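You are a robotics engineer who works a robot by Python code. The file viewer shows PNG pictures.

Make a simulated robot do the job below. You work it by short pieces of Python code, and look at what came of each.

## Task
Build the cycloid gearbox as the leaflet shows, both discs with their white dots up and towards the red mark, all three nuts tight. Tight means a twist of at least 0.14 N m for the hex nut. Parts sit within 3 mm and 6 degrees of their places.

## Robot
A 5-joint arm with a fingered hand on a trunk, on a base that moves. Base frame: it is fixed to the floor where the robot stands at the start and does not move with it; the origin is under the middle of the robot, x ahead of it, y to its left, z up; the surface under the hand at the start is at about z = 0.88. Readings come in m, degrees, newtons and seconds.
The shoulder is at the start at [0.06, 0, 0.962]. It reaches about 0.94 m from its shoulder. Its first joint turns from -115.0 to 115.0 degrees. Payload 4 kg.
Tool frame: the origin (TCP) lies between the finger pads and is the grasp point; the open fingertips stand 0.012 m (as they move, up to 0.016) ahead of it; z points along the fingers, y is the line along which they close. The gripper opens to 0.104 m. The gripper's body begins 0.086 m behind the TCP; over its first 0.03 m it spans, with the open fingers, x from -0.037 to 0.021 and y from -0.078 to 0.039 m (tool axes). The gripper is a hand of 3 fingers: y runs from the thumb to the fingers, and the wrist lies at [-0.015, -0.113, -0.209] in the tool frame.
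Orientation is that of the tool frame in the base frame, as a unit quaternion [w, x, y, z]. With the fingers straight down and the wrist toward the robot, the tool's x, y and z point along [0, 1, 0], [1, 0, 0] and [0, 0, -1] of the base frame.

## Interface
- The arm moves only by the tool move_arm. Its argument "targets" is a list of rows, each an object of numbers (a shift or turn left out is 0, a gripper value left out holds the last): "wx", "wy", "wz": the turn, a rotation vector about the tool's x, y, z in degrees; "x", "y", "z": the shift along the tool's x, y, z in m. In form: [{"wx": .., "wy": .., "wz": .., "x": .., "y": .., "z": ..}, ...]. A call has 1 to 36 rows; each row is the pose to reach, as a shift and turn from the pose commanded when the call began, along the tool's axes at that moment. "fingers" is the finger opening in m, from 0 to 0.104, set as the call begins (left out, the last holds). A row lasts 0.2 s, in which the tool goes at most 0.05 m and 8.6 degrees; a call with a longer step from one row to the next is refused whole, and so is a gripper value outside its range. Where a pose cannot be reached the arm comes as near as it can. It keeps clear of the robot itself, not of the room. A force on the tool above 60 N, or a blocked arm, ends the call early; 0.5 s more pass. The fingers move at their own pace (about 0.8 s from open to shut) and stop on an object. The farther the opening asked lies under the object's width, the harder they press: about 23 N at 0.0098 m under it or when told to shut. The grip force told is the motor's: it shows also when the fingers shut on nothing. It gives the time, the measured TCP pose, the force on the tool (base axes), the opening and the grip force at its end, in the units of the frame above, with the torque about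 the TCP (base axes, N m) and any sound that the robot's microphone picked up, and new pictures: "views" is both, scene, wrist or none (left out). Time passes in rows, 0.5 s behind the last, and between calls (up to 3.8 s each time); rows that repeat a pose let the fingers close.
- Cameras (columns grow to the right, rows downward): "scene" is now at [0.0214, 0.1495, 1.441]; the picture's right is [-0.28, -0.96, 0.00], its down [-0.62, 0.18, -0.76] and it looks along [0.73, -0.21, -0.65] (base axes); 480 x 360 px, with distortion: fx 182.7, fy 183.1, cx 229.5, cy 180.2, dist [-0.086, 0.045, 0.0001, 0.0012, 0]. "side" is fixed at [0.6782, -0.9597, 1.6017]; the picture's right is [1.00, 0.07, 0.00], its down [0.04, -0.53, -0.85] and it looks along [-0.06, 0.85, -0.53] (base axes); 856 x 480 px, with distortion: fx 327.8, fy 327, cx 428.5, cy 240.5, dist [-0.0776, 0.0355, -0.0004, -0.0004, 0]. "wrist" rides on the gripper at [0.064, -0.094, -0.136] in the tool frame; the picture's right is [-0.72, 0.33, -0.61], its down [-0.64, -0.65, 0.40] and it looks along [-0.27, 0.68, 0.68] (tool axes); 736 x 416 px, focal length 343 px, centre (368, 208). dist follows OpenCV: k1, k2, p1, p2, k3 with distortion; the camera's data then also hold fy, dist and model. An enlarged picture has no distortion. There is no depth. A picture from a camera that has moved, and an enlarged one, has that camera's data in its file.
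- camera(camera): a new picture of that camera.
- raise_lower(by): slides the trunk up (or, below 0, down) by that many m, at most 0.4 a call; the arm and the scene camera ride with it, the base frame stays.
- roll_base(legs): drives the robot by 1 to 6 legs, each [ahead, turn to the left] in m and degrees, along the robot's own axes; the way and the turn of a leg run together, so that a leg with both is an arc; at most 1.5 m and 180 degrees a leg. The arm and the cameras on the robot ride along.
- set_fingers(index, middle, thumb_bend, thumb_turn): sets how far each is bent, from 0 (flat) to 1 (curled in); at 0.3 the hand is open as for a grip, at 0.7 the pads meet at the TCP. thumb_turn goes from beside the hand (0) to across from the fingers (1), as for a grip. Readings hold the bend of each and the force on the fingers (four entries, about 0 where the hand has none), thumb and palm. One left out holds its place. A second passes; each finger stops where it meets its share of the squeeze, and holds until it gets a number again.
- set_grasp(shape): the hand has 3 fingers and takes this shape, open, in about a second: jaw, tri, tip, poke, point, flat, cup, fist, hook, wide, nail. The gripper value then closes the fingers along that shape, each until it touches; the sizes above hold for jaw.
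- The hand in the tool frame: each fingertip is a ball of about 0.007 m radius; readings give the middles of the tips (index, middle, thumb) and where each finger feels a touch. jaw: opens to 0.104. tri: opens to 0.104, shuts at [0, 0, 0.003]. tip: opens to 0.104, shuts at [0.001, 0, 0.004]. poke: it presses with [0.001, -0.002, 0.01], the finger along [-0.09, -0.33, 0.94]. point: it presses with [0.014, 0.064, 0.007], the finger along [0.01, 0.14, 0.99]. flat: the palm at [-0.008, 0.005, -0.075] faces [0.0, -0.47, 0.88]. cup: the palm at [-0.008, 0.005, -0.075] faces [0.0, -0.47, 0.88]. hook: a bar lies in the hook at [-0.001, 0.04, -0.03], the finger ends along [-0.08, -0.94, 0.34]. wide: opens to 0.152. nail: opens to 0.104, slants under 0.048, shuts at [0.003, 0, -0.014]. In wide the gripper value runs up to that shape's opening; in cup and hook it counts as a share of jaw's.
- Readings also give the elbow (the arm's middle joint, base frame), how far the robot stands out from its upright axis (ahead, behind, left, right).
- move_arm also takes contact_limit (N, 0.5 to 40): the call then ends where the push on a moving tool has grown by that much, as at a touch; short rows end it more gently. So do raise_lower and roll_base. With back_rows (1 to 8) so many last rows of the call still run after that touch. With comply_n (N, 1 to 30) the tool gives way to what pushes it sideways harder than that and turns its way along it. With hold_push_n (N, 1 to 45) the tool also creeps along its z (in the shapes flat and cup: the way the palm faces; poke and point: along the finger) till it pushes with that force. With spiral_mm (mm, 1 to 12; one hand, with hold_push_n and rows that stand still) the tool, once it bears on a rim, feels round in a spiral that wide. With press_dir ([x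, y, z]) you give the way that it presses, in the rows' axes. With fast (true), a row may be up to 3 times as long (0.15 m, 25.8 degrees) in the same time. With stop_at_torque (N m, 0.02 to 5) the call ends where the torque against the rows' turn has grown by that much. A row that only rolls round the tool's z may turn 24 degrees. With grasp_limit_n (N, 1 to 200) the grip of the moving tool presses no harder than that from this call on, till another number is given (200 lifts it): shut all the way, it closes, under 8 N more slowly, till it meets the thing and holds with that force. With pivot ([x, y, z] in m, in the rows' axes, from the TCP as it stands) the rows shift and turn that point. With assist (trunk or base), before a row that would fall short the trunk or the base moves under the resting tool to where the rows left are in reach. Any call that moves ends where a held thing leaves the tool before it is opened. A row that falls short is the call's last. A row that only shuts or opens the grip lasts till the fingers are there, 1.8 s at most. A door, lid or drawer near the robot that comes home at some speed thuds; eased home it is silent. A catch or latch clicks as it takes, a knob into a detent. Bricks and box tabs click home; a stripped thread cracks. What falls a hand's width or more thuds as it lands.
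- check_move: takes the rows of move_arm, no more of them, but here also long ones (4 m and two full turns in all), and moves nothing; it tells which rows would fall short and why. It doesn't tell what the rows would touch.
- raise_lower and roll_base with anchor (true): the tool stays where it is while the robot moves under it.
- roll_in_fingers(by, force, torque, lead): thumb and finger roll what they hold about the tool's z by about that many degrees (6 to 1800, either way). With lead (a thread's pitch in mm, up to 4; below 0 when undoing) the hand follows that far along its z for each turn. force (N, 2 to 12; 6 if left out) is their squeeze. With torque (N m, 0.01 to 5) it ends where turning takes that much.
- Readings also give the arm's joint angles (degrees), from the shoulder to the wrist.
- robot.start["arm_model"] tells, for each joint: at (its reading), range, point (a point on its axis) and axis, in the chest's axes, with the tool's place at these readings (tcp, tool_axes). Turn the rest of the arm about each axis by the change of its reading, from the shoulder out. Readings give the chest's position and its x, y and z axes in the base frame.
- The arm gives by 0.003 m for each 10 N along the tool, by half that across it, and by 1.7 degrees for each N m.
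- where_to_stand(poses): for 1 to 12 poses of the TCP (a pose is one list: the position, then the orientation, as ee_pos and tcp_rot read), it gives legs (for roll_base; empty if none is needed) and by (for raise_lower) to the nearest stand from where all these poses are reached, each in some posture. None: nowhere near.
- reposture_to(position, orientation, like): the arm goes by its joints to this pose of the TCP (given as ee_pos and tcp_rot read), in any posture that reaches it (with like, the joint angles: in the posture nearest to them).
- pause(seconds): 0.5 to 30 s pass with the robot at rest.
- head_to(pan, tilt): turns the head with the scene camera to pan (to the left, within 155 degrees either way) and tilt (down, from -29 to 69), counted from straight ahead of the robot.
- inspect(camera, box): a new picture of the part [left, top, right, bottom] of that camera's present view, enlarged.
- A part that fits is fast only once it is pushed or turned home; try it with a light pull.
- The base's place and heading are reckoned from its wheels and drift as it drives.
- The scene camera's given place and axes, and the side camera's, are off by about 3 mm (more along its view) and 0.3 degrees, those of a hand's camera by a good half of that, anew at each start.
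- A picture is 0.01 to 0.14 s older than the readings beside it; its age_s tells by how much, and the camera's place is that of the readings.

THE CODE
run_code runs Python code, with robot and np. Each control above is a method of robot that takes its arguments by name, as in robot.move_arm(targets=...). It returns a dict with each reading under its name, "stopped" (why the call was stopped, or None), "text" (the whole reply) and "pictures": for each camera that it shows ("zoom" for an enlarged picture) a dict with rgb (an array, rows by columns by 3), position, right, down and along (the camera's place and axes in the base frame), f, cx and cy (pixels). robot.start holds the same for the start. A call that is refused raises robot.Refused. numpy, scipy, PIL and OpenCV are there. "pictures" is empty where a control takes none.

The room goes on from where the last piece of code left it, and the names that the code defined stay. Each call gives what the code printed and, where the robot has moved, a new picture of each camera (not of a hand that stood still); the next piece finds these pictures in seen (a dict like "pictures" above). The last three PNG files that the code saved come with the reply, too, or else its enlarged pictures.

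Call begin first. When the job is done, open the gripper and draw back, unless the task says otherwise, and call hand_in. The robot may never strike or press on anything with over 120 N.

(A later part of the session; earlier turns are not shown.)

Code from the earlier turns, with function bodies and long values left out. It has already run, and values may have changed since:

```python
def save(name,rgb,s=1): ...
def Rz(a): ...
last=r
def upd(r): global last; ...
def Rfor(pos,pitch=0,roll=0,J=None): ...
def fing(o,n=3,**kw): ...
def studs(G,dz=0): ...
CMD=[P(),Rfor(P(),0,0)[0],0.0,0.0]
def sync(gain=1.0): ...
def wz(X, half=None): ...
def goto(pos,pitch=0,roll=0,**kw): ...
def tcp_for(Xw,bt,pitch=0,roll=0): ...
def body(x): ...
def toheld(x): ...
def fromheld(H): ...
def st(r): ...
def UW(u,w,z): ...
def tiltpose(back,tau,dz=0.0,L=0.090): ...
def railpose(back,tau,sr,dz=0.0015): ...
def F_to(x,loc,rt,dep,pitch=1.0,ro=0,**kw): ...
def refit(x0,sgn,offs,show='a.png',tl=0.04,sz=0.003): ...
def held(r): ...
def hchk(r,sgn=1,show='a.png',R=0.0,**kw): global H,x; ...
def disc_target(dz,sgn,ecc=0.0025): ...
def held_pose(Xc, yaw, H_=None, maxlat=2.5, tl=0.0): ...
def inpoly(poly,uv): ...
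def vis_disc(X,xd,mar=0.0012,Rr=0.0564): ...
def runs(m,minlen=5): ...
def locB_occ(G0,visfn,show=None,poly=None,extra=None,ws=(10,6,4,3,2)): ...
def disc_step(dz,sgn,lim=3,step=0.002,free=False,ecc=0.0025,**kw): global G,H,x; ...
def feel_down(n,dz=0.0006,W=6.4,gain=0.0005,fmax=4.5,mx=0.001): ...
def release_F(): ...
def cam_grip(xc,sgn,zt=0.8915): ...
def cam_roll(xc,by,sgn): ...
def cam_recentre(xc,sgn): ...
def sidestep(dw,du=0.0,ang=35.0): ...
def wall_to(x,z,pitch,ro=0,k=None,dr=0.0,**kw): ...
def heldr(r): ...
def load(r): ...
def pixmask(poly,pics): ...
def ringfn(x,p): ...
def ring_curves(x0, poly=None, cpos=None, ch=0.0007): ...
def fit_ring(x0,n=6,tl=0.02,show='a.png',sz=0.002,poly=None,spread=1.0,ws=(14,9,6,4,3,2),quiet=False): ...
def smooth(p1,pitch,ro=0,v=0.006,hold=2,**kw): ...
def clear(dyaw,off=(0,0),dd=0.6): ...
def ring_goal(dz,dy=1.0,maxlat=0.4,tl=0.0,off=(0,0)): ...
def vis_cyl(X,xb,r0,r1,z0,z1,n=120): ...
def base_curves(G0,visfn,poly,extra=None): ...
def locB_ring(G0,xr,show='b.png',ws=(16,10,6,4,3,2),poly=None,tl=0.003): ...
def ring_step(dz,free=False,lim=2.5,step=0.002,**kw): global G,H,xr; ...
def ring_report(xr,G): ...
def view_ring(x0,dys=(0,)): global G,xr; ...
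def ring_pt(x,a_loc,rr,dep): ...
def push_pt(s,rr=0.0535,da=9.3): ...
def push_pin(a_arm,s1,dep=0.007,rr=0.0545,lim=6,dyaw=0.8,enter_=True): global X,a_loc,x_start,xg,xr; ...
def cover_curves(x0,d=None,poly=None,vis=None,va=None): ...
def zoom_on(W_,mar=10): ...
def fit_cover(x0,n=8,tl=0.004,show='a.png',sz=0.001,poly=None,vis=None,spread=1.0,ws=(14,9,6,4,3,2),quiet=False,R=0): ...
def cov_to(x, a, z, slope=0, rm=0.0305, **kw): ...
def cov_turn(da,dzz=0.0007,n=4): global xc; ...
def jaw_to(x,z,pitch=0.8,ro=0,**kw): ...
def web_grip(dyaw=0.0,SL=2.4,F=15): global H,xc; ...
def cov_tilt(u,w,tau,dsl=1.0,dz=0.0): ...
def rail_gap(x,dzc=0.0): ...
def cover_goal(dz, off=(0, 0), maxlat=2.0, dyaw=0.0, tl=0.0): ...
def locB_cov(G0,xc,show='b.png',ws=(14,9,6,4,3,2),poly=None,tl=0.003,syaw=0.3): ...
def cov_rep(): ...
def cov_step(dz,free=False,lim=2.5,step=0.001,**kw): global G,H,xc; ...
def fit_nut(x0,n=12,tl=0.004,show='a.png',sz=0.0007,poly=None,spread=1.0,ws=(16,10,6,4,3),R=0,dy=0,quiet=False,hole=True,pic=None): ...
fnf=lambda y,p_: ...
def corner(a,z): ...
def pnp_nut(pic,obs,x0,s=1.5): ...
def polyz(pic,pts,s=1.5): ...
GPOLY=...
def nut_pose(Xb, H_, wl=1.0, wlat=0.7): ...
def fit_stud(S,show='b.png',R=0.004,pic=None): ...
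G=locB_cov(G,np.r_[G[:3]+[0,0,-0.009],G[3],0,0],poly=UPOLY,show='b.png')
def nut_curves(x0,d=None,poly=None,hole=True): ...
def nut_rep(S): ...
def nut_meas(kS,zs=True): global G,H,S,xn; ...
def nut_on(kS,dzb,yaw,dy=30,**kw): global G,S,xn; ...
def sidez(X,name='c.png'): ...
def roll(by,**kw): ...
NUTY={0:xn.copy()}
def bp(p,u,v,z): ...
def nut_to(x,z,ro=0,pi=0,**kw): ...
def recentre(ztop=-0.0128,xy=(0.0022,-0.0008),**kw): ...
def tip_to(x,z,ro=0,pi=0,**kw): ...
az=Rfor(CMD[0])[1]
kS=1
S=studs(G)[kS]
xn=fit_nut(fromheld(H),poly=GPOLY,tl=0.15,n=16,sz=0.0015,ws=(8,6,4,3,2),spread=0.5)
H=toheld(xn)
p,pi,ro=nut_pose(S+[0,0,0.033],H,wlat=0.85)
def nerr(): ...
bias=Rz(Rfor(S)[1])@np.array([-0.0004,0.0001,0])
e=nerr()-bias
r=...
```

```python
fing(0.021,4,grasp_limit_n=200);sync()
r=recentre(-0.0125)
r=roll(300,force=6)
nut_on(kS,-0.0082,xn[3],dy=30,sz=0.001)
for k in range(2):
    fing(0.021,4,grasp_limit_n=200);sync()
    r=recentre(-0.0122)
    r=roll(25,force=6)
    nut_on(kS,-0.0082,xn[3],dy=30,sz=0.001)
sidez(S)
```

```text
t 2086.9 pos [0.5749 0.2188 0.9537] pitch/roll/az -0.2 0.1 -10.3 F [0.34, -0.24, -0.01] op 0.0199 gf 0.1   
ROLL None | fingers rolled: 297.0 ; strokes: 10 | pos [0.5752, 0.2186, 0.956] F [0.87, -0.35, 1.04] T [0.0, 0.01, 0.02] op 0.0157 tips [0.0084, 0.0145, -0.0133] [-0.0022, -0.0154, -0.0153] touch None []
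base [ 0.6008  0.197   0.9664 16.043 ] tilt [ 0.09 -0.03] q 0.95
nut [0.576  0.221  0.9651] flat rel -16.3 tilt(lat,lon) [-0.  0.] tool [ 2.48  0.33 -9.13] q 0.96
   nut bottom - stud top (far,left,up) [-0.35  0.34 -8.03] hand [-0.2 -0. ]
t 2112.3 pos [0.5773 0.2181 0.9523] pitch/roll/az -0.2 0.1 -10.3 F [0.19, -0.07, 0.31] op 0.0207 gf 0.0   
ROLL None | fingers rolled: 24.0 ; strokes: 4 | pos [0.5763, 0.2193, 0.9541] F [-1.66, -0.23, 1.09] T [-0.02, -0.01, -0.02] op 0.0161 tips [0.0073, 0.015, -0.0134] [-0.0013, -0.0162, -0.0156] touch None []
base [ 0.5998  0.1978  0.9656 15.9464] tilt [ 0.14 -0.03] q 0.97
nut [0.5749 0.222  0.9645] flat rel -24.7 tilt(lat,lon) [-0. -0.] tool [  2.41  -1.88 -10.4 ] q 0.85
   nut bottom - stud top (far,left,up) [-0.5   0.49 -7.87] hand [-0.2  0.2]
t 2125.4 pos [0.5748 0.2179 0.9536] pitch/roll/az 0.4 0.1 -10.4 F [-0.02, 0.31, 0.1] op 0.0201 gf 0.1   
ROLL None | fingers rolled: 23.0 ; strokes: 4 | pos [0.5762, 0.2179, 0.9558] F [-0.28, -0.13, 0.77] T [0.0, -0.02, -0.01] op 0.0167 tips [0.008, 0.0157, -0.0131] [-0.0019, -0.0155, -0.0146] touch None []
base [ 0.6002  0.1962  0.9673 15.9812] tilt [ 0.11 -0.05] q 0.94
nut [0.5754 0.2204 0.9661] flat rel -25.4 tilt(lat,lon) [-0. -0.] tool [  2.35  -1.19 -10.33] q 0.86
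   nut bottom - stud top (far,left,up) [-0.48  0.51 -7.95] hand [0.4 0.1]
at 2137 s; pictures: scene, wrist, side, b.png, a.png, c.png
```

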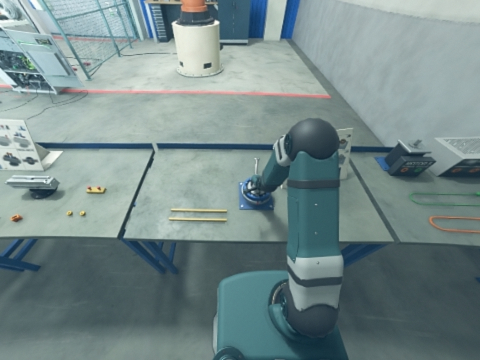

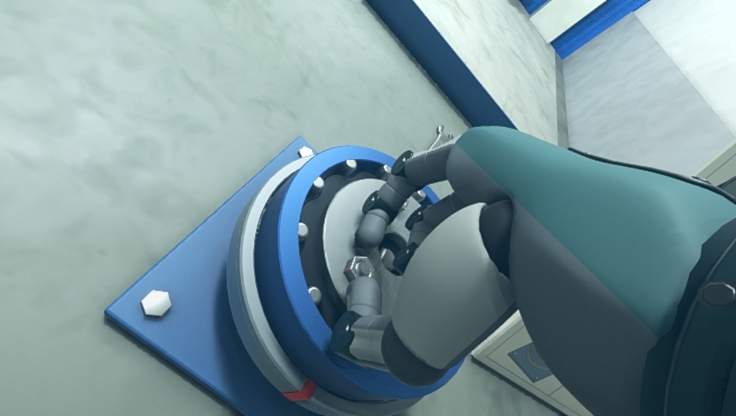

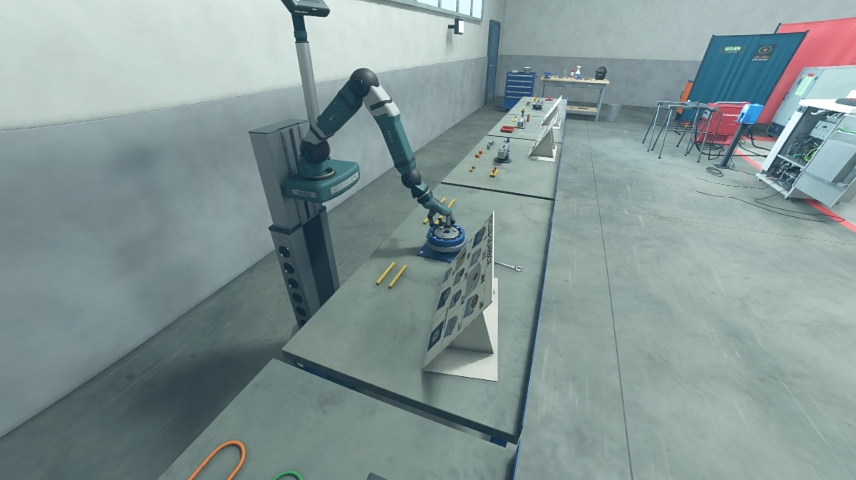

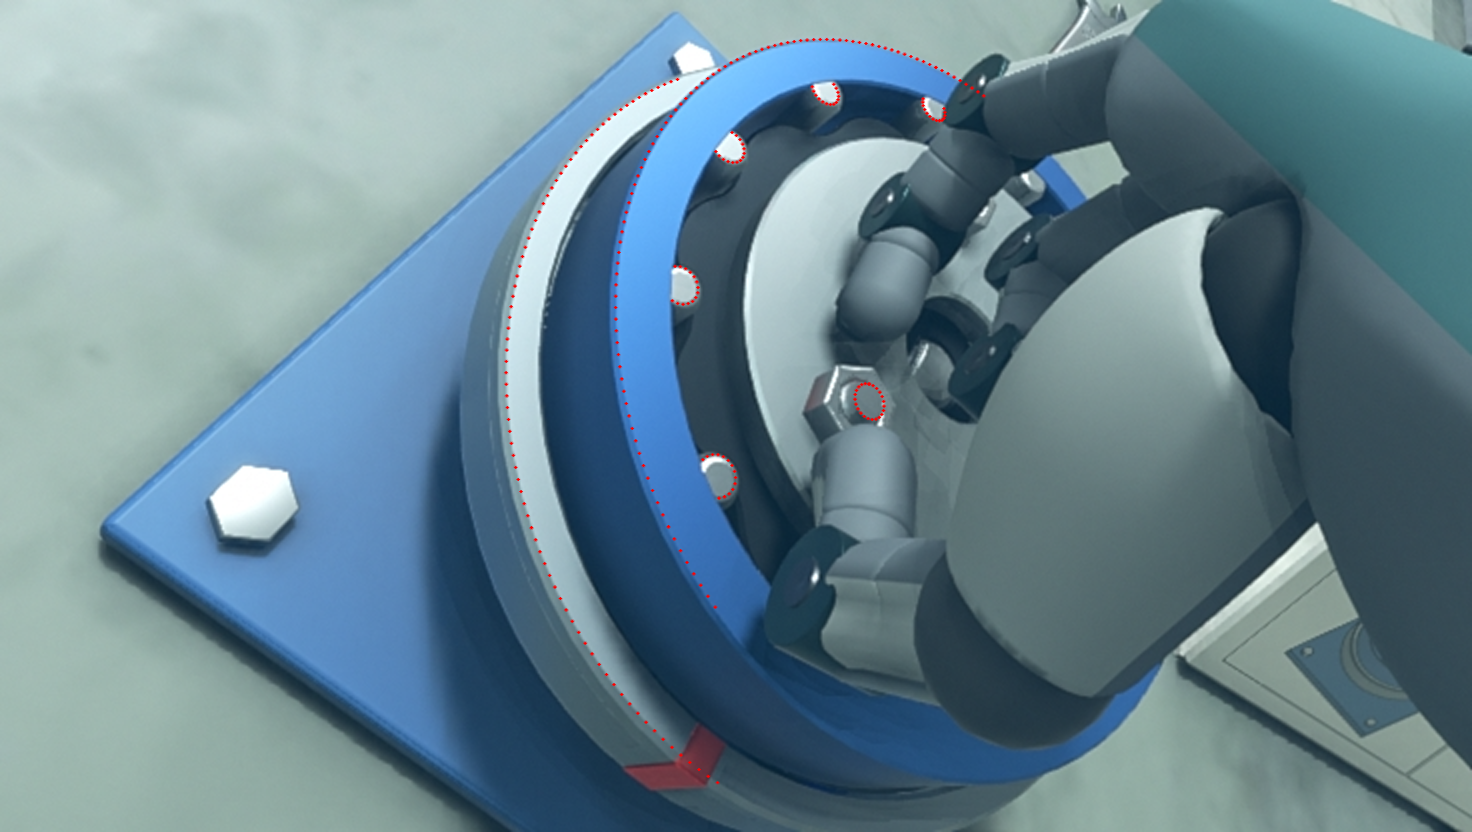

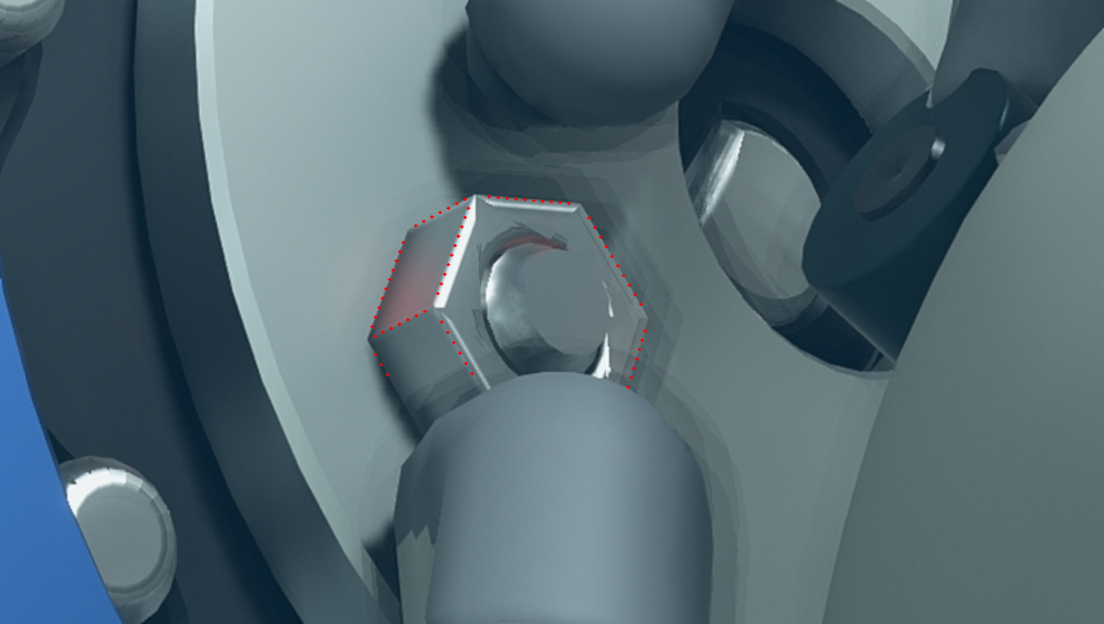

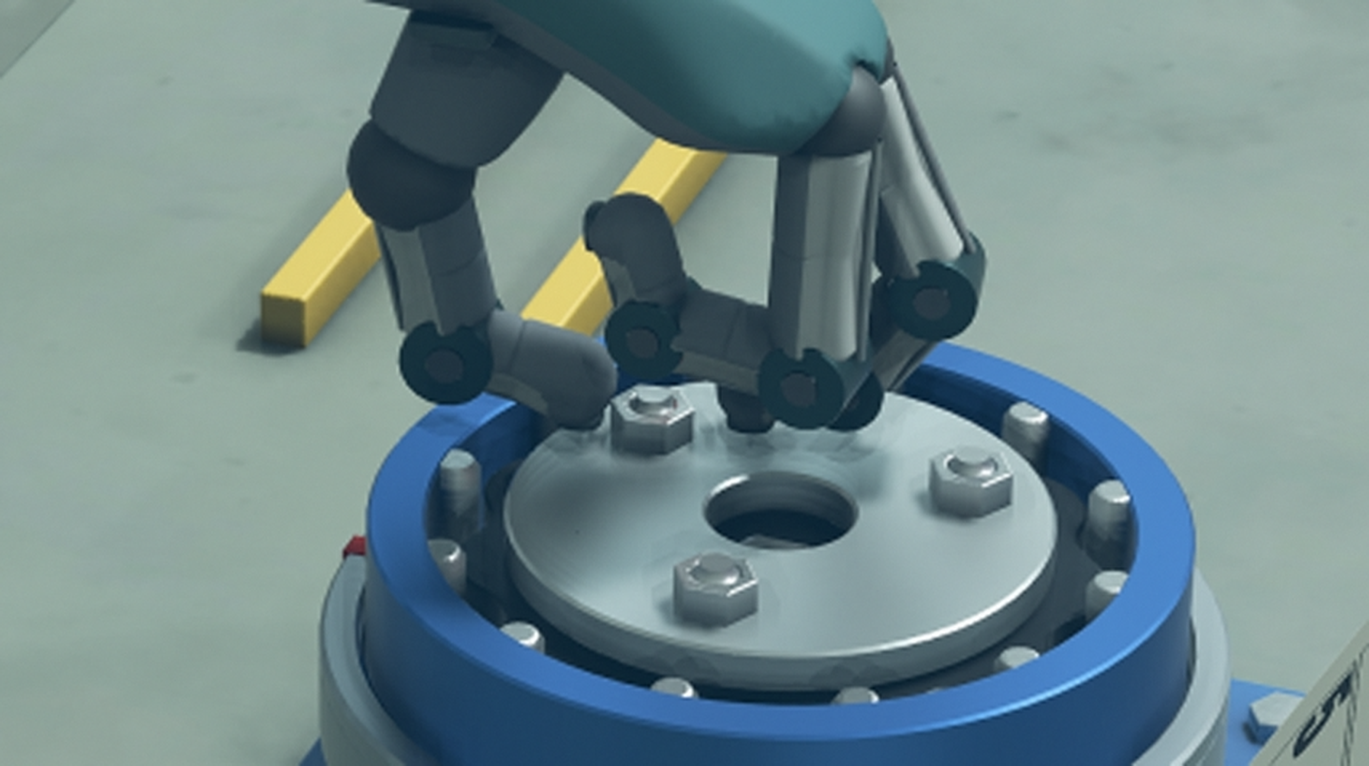

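```python
NUTY[1]=xn.copy()
PB=np.array([0.0026,-0.001,-0.0125])
def tq(n=4,lab=''):
    T=[];F=[]
    for k in range(n):
        r=upd(robot.pause(seconds=0.5));T.append(r['torque']);F.append(r['mean force'])
    T=np.mean(T,0);F=np.mean(F,0);R_=CMD[1];c=R_@PB
    Tn=T+np.cross(-c,F);az=Rfor(CMD[0])[1]
    print(lab,'ro %.1f Tz %.3f'%(CMD[3],Tn[2]),'T(far,left)',(Rz(-az)@Tn)[:2].round(2),'F(far,left,up)',(Rz(-az)@F).round(1),'z %.4f'%r['ee_pos'][2],'op',r['opening'],'ff',r['finger forces'][0],r['finger forces'][4],'tips',(np.array(r['fingertips'])[[0,2]]*1e3).round(1).tolist(),'touch',[None if t is None else (np.array(t)*1e3).round(1).tolist() for t in (r.get('touch') or [])])
    return Tn[2]
def pin_to(Xc,ro,pi=0,**kw):
    kw.setdefault('gain',0);kw.setdefault('quiet',True);return goto(tcp_for(Xc,PB,pi,ro),pi,ro,**kw)
fing(0.022,4,grasp_limit_n=200);sync()
Xc=np.r_[S[:2]-0.5*(S[:2]-xn[:2]),xn[2]+0.004]
r=pin_to(Xc,-24,1,step=0.002,astep=3,hold=2,contact_limit=3);print(r['stopped'])
nut_on(kS,-0.0080,xn[3],dy=10,sz=0.001)
Xc=np.r_[xn[:2],xn[2]-0.003]
r=pin_to(Xc,-24,1,step=0.0007,contact_limit=2);print(r['stopped']);tq(2)
nut_on(kS,-0.0080,xn[3],dy=0,sz=0.001)
sidez(S)
```

```text
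None
base [ 0.6003  0.1973  0.9676 15.8177] tilt [ 0.18 -0.25] q 0.92
nut [0.5761 0.2211 0.9656] flat rel -25.8 tilt(lat,lon) [0.2 0.1] tool [ 4.58 -0.24 -8.33] q 0.93
   nut bottom - stud top (far,left,up) [ 0.21  0.32 -8.87] hand [  1. -24.]
stopped in row 7: the force on the tool changed by as much as was asked; the commanded pose now lies on the row's line, as far along as the tool got
 ro -24.0 Tz 0.006 T(far,left) [-0.    0.03] F(far,left,up) [ 0.3 -0.2  0.3] z 0.9546 op 0.0215 ff 0.1 0.0 tips [[1.9, 18.0, -13.5], [2.3, -19.5, -14.4]] touch []
base [ 0.5998  0.1978  0.9661 15.7135] tilt [ 0.2  -0.24] q 0.93
nut [0.5755 0.2217 0.9643] flat rel -25.6 tilt(lat,lon) [0.2 0.1] tool [  4.07  -1.09 -11.03] q 0.93
   nut bottom - stud top (far,left,up) [ 0.08  0.31 -8.63] hand [  1. -24.]
at 2143 s; pictures: scene, wrist, side, b.png, a.png, c.png
```

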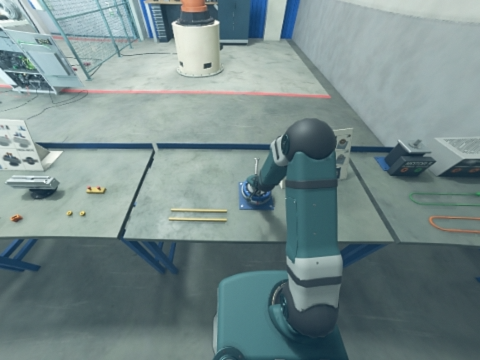

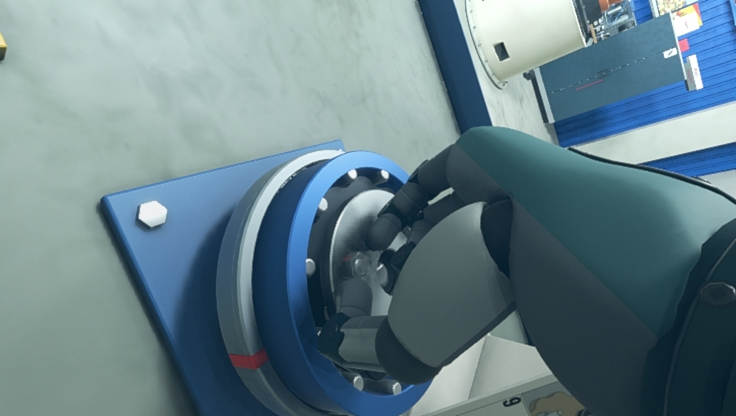

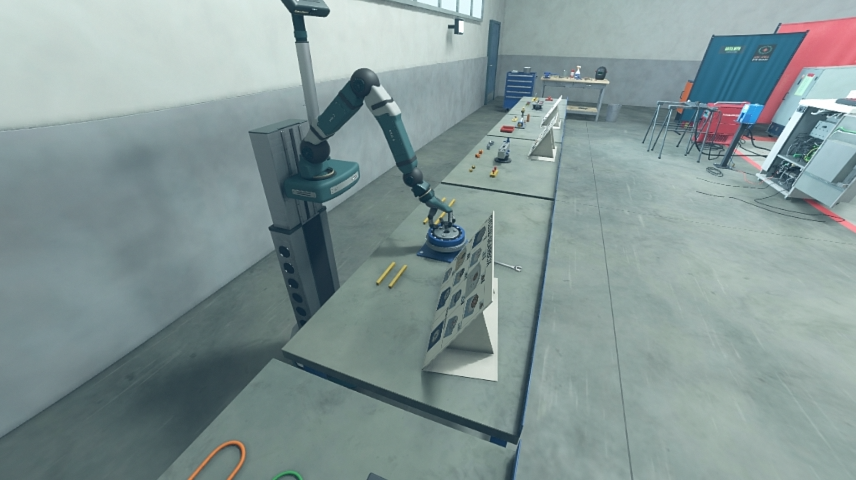

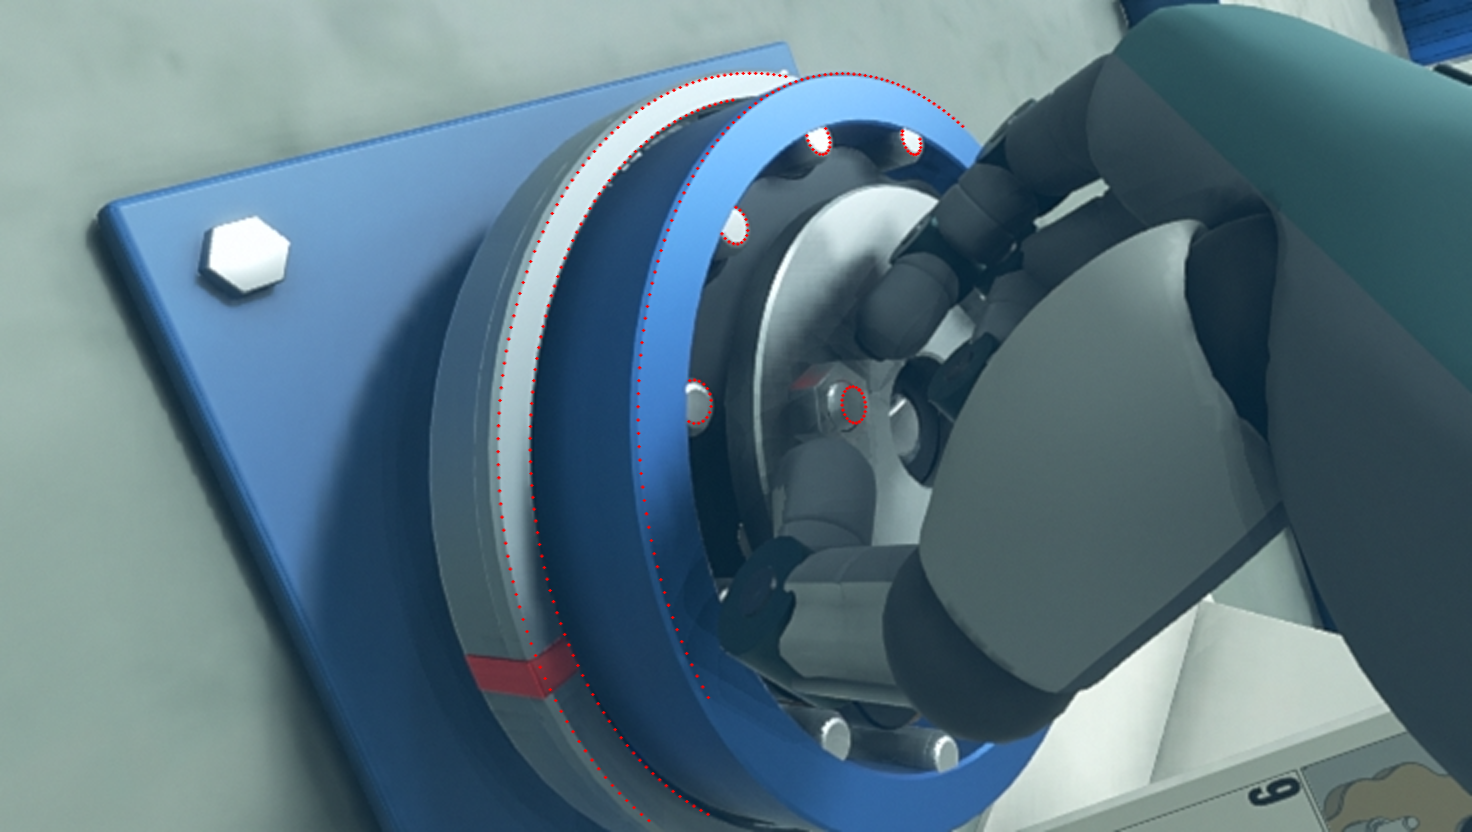

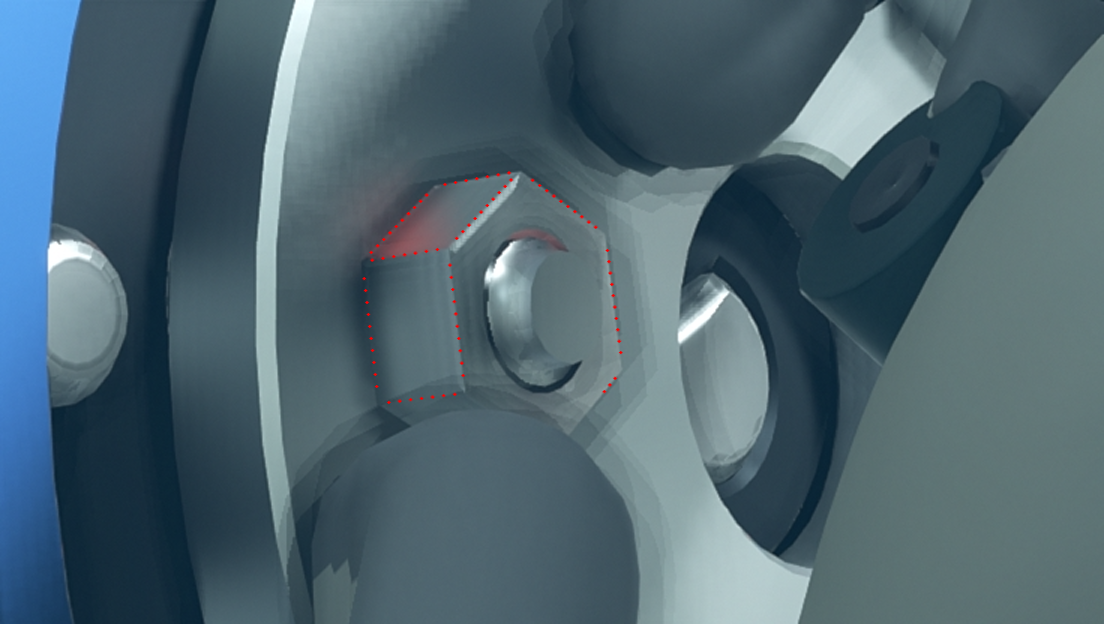

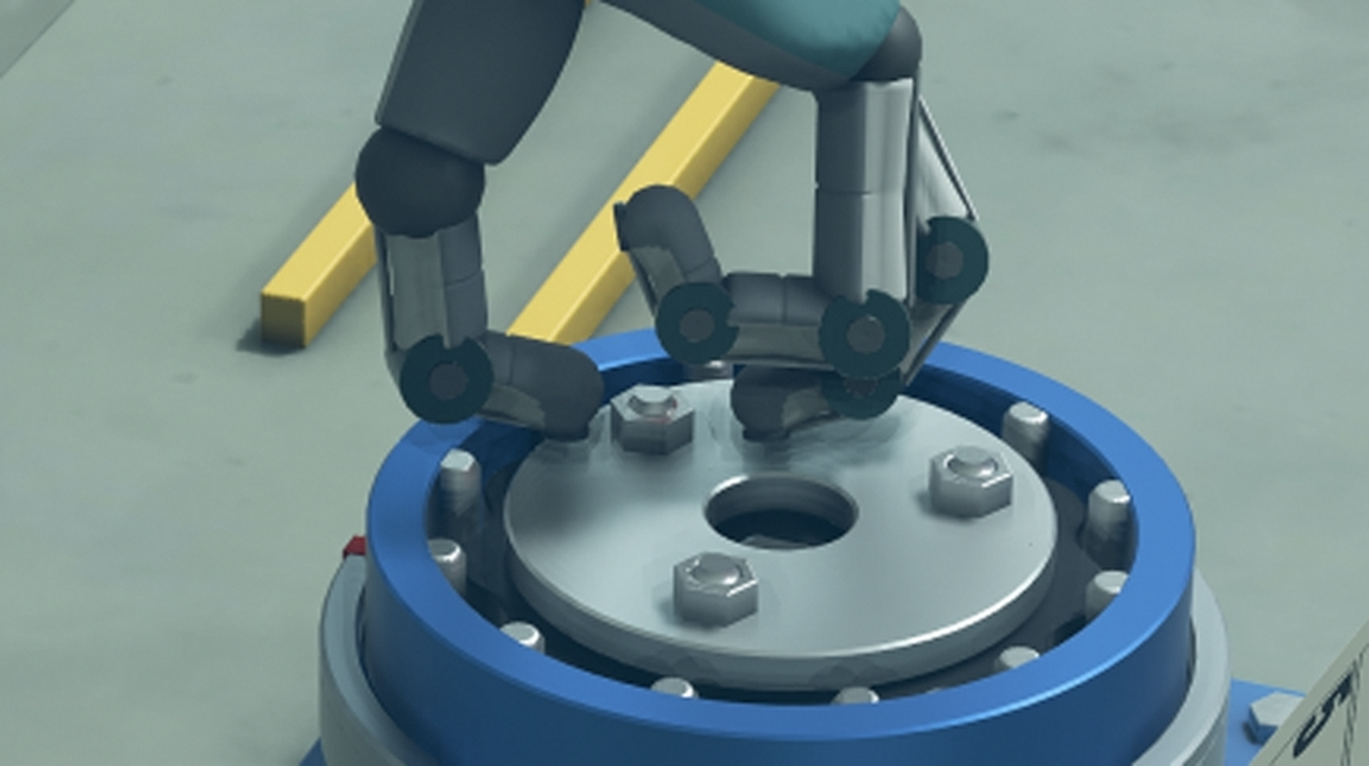

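```python
Xc=np.r_[xn[:2],xn[2]+0.001]
r=pin_to(Xc+Rz(Rfor(S)[1])@[0,0.0006,0],-24,1,step=0.0007,hold=2,contact_limit=4);print(r['stopped']);tq(1)
r=fing(0.0,6,grasp_limit_n=8,hold_push_n=4);sync();tq(3,'8N')
r=fing(0.0,6,grasp_limit_n=15,hold_push_n=6);sync();tq(3,'15N')
r=fing(0.0,6,grasp_limit_n=200,hold_push_n=8);sync();tq(4,'23N')
xg=fit_nut(xn,poly=GPOLY,hole=False,sz=0.001,dy=10)
sidez(S)
```

```text
None
 ro -24.0 Tz 0.031 T(far,left) [-0.04  0.02] F(far,left,up) [ 0.3 -0.  -0.1] z 0.9559 op 0.0215 ff 0.1 0.0 tips [[1.9, 18.0, -13.5], [2.3, -19.5, -14.4]] touch []
8N ro -24.3 Tz 0.024 T(far,left) [-0.01  0.01] F(far,left,up) [-2.9 -4.2  5.6] z 0.9547 op 0.0082 ff 8.0 13.7 tips [[4.5, 10.1, -13.5], [3.1, -13.7, -14.8]] touch [[0.7, 5.6, -7.5], None, [4.0, -9.4, -11.1]]
15N ro -24.3 Tz 0.034 T(far,left) [-0.03  0.04] F(far,left,up) [-3.1 -5.   8.1] z 0.9551 op 0.0067 ff 12.9 21.2 tips [[7.3, 8.5, -13.2], [2.9, -13.9, -15.7]] touch [[2.7, 4.7, -7.0], None, [3.3, -9.0, -9.9]]
23N ro -24.3 Tz 0.121 T(far,left) [0.02 0.07] F(far,left,up) [-2.5  2.2  7.6] z 0.9566 op 0.0065 ff 23.3 27.8 tips [[2.9, 10.1, -12.8], [2.9, -13.4, -15.9]] touch [[-0.8, 4.5, -6.9], None, [1.1, -9.4, -9.4]]
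nut [0.576  0.2211 0.9639] flat rel 29.0 tilt(lat,lon) [0.2 0.1] tool [ 0.63 -0.21 -7.75] q 0.61
at 2155 s; pictures: scene, wrist, side, a.png, c.png
```

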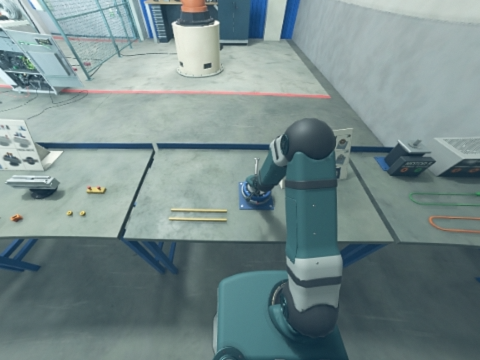

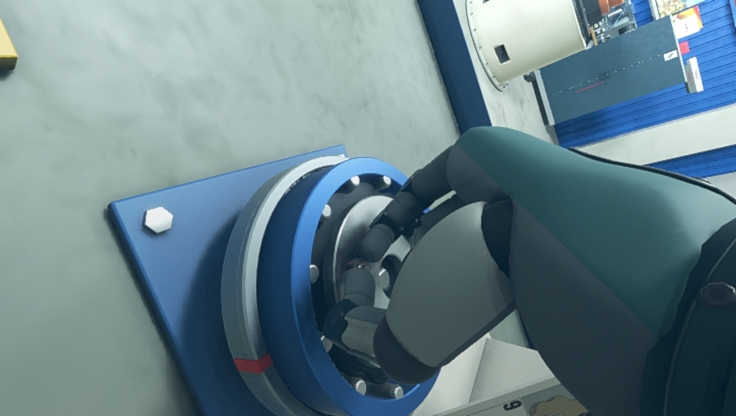

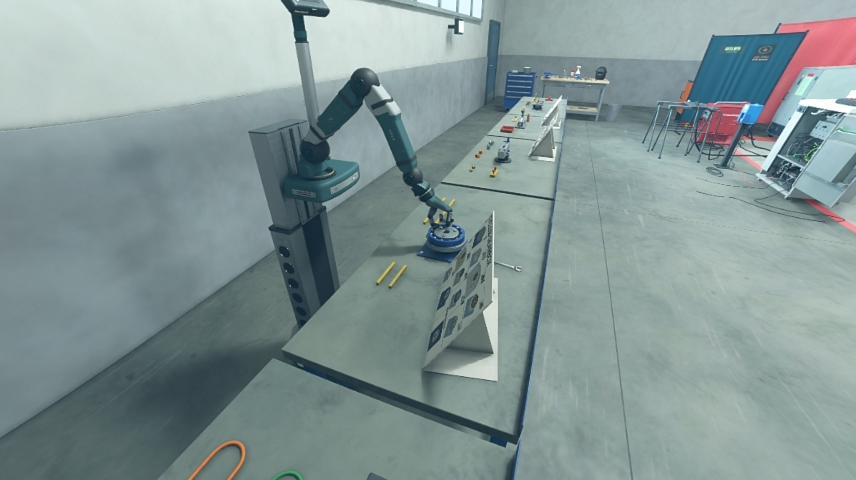

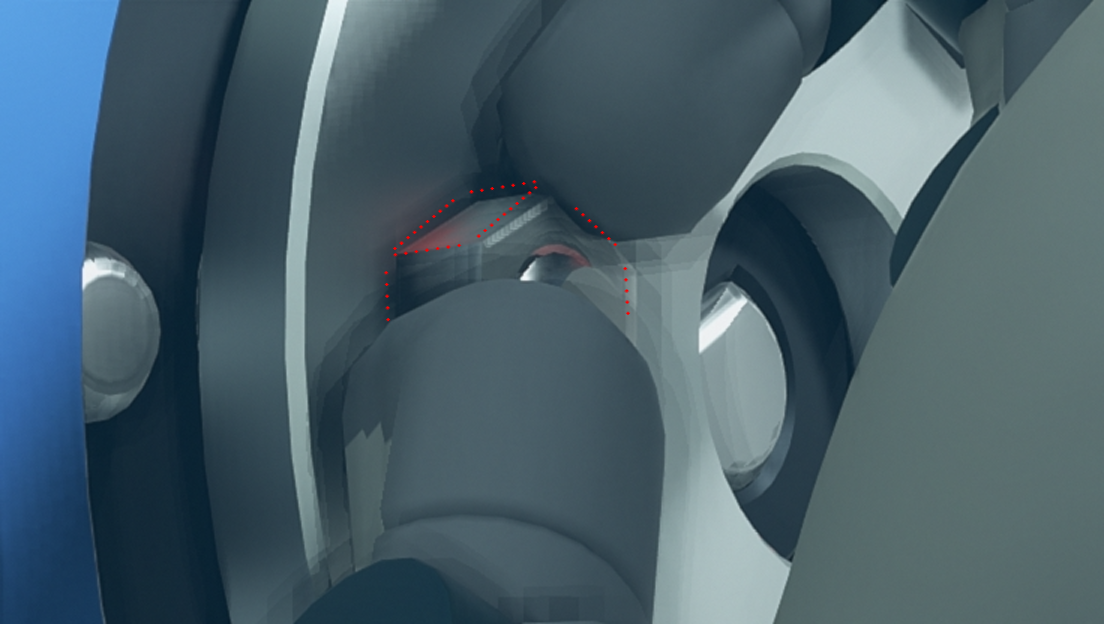

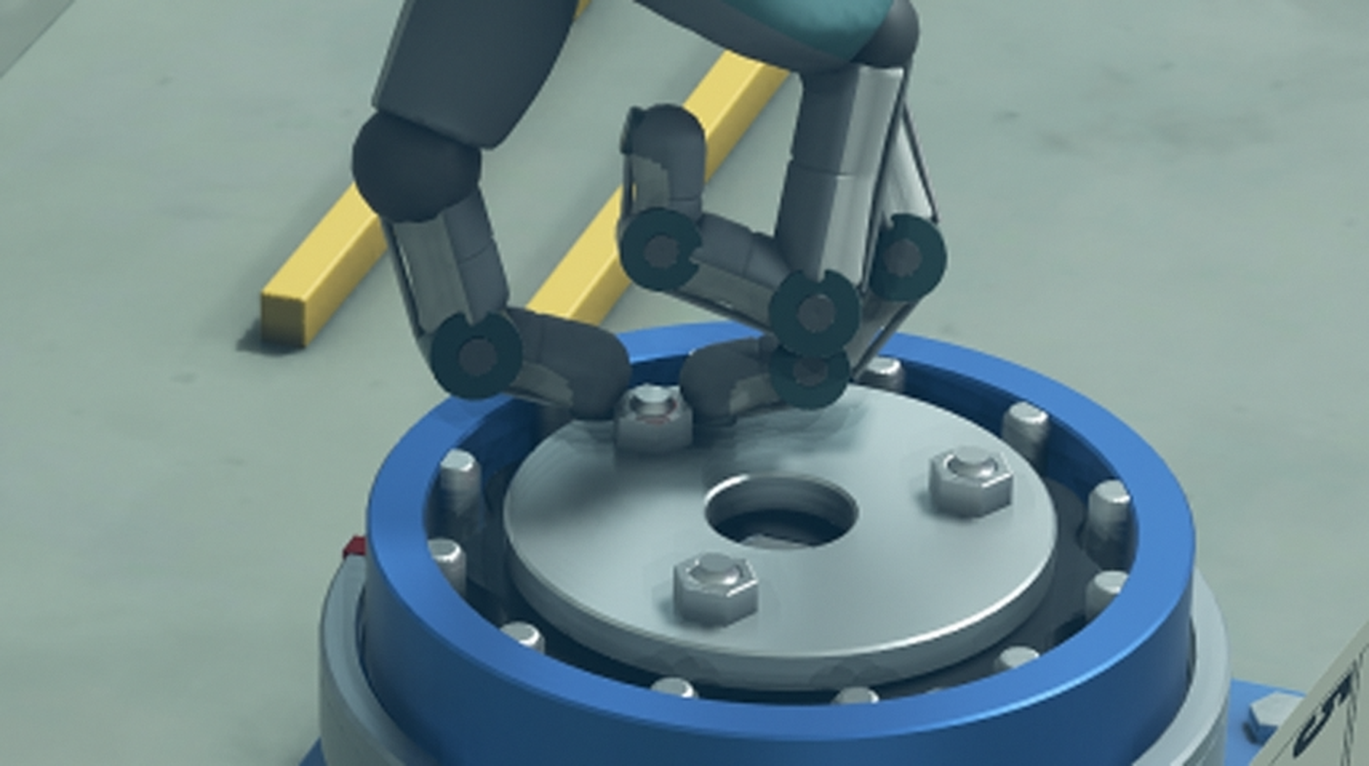

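```python
PB=np.array([0.0012,-0.0018,-0.0085])
def twist(dro,push=10,n=4,lab=''):
    Xp=CMD[0]+CMD[1]@PB;ro=CMD[3]+dro
    kw=dict(hold_push_n=push) if push else {}
    r=goto(tcp_for(Xp,PB,CMD[2],ro),CMD[2],ro,astep=1.5,hold=2,quiet=True,gain=0,**kw)
    if r['stopped']: print('STOP',r['stopped'])
    return tq(n,lab)
for k in range(4):
    t=twist(3,10)
    if t>0.25 or last['opening']<0.004: break
sidez(S)
save('a.png',wz(xn[:3],62)['rgb'],1.5)
```

```text
ro -21.5 Tz 0.098 T(far,left) [-0.    0.02] F(far,left,up) [-3.5  2.4  9.6] z 0.9565 op 0.0066 ff 23.9 28.7 tips [[2.9, 10.1, -12.8], [2.9, -13.4, -15.9]] touch [[-1.6, 5.3, -7.5], None, [0.8, -8.8, -8.9]]
 ro -18.6 Tz 0.116 T(far,left) [-0.01  0.02] F(far,left,up) [-3.4  3.4  9.3] z 0.9556 op 0.0066 ff 23.8 28.6 tips [[2.9, 10.1, -12.8], [2.9, -13.4, -15.9]] touch [[-1.5, 4.5, -7.7], None, [2.4, -8.9, -9.0]]
 ro -15.6 Tz 0.139 T(far,left) [-0.02  0.04] F(far,left,up) [-3.3  5.6  9.3] z 0.9556 op 0.0066 ff 24.1 29.3 tips [[2.9, 10.1, -12.8], [2.0, -15.1, -14.7]] touch [[-1.5, 4.8, -7.3], None, [3.4, -9.2, -9.4]]
 ro -12.6 Tz 0.126 T(far,left) [-0.02  0.04] F(far,left,up) [-3.4  9.1  7. ] z 0.9560 op 0.0071 ff 24.8 29.3 tips [[2.9, 10.1, -12.8], [2.0, -15.1, -14.7]] touch [[-0.9, 4.7, -7.3], None, [2.7, -8.5, -9.1]]
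at 2167 s; pictures: scene, wrist, side, c.png, a.png
```

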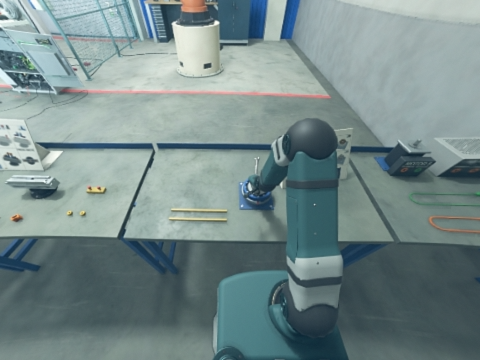

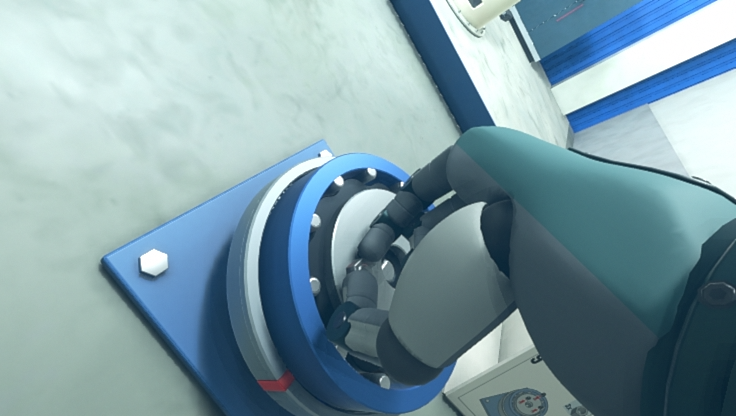

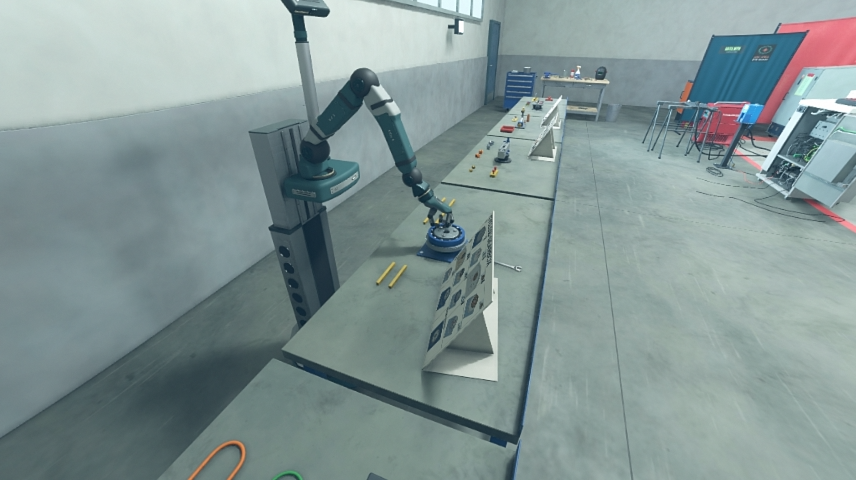

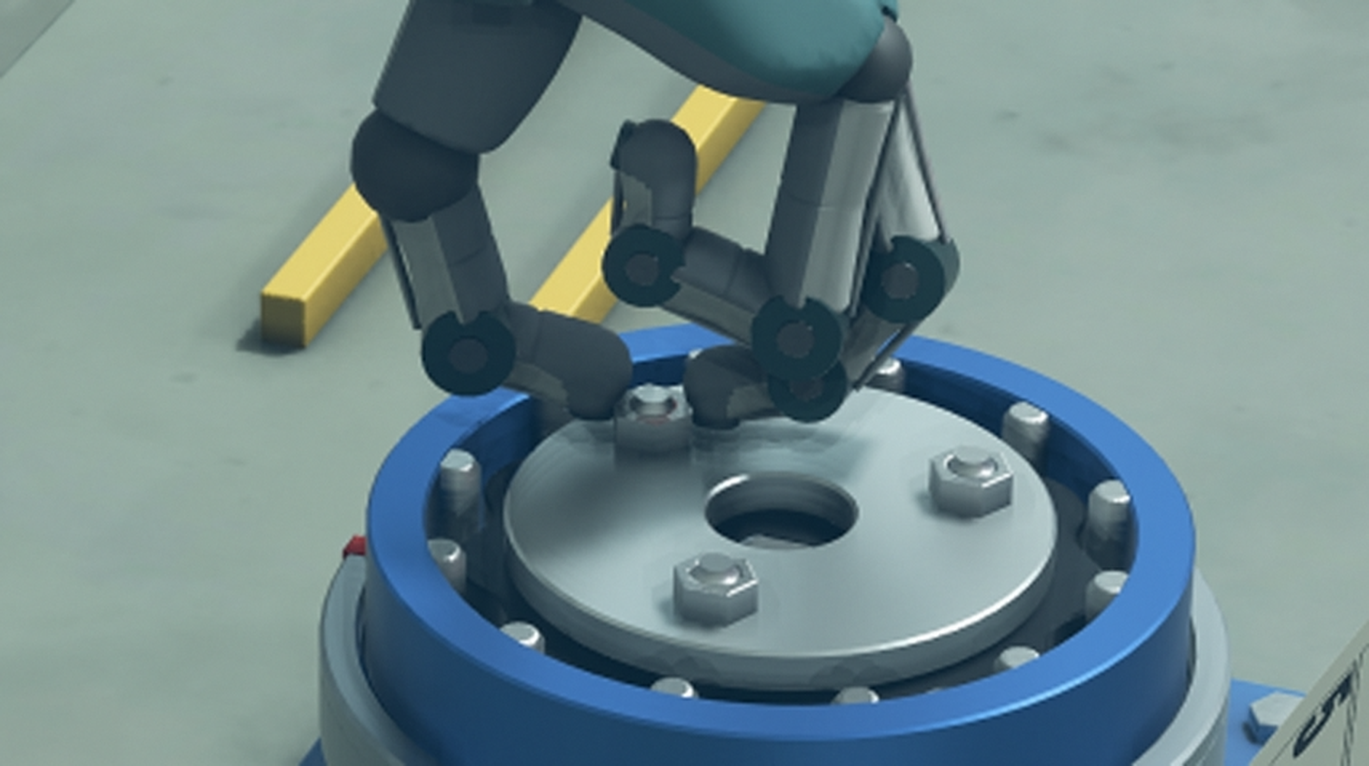

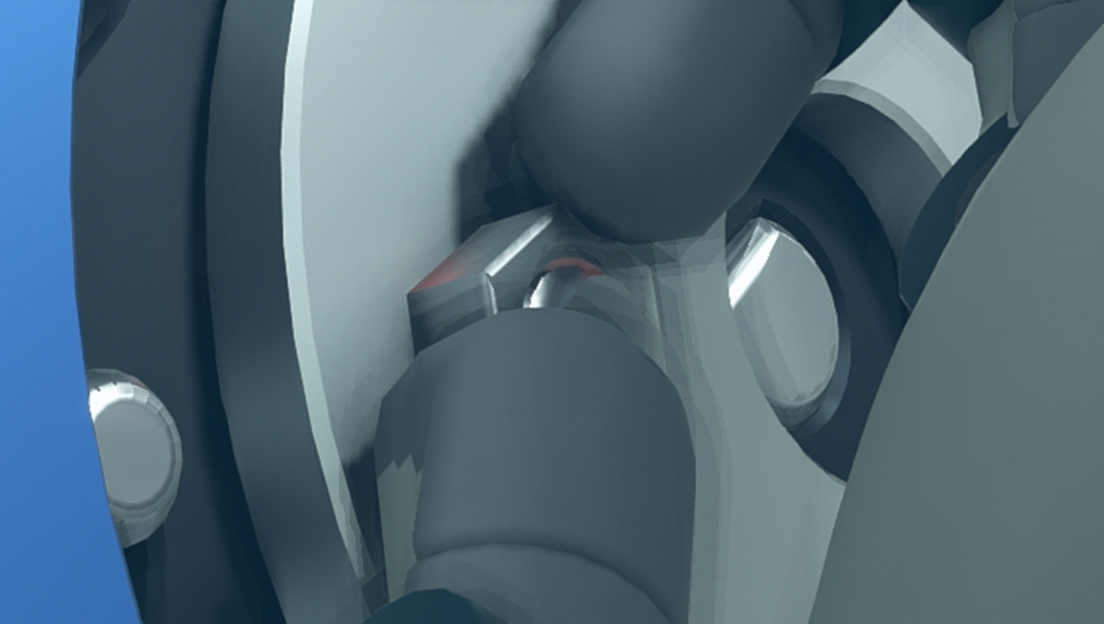

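```python
def twist(dro,push=10,n=4,lab='',k=0.00016):
    F=np.array(last.get('mean force',last['wrist_force']));F[2]=0
    Xp=CMD[0]+CMD[1]@PB+np.clip(k*F,-0.0015,0.0015);ro=CMD[3]+dro
    kw=dict(hold_push_n=push,press_dir=[float(v) for v in CMD[1].T@[0,0,-1]]) if push else {}
    r=goto(tcp_for(Xp,PB,CMD[2],ro),CMD[2],ro,astep=1.5,hold=2,quiet=True,gain=0,**kw)
    if r['stopped']: print('STOP',r['stopped'])
    return tq(n,lab)
for k in range(6):
    t=twist(3,10)
    if t>0.25 or last['opening']<0.004: break
sidez(S)
save('a.png',wz(xn[:3],62)['rgb'],1.5)
```

```text
ro -9.5 Tz 0.074 T(far,left) [-0.02  0.03] F(far,left,up) [-3.6  2.4  9.6] z 0.9559 op 0.0075 ff 23.0 30.7 tips [[2.9, 10.1, -12.8], [1.5, -13.9, -14.7]] touch [[-1.0, 5.7, -7.3], None, [2.3, -8.2, -8.7]]
 ro -6.5 Tz 0.090 T(far,left) [-0.02  0.01] F(far,left,up) [-2.   3.  11.3] z 0.9549 op 0.0076 ff 24.7 30.6 tips [[2.9, 10.1, -12.8], [1.5, -13.9, -14.7]] touch [[-0.7, 4.9, -6.9], None, [0.6, -8.8, -9.1]]
 ro -3.5 Tz 0.118 T(far,left) [-0.04 -0.01] F(far,left,up) [-2.   0.6 11.3] z 0.9548 op 0.0076 ff 25.6 31.3 tips [[2.9, 10.1, -12.8], [0.3, -13.5, -15.2]] touch [[-1.2, 4.8, -6.9], None, [1.3, -9.0, -8.3]]
 ro -0.6 Tz 0.138 T(far,left) [-0.02 -0.02] F(far,left,up) [-1.3 -1.2  8.8] z 0.9549 op 0.0076 ff 25.5 29.7 tips [[2.9, 10.1, -12.8], [0.3, -13.5, -15.2]] touch [[-0.7, 4.3, -7.5], None, [0.6, -9.3, -8.1]]
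 ro 2.4 Tz 0.150 T(far,left) [-0.01 -0.01] F(far,left,up) [ 0.7 -1.9 10.9] z 0.9557 op 0.0076 ff 22.5 24.7 tips [[3.9, 9.6, -13.3], [2.0, -14.0, -15.1]] touch [[-0.4, 4.9, -7.5], None, [2.7, -9.7, -8.8]]
 ro 5.6 Tz 0.114 T(far,left) [-0.01 -0.03] F(far,left,up) [-1.3 -6.3  9.2] z 0.9556 op 0.0078 ff 20.7 24.6 tips [[5.6, 10.7, -12.5], [2.0, -14.0, -15.1]] touch [[1.4, 4.3, -6.3], None, [2.6, -8.7, -9.4]]
at 2187 s; pictures: scene, wrist, side, c.png, a.png
```

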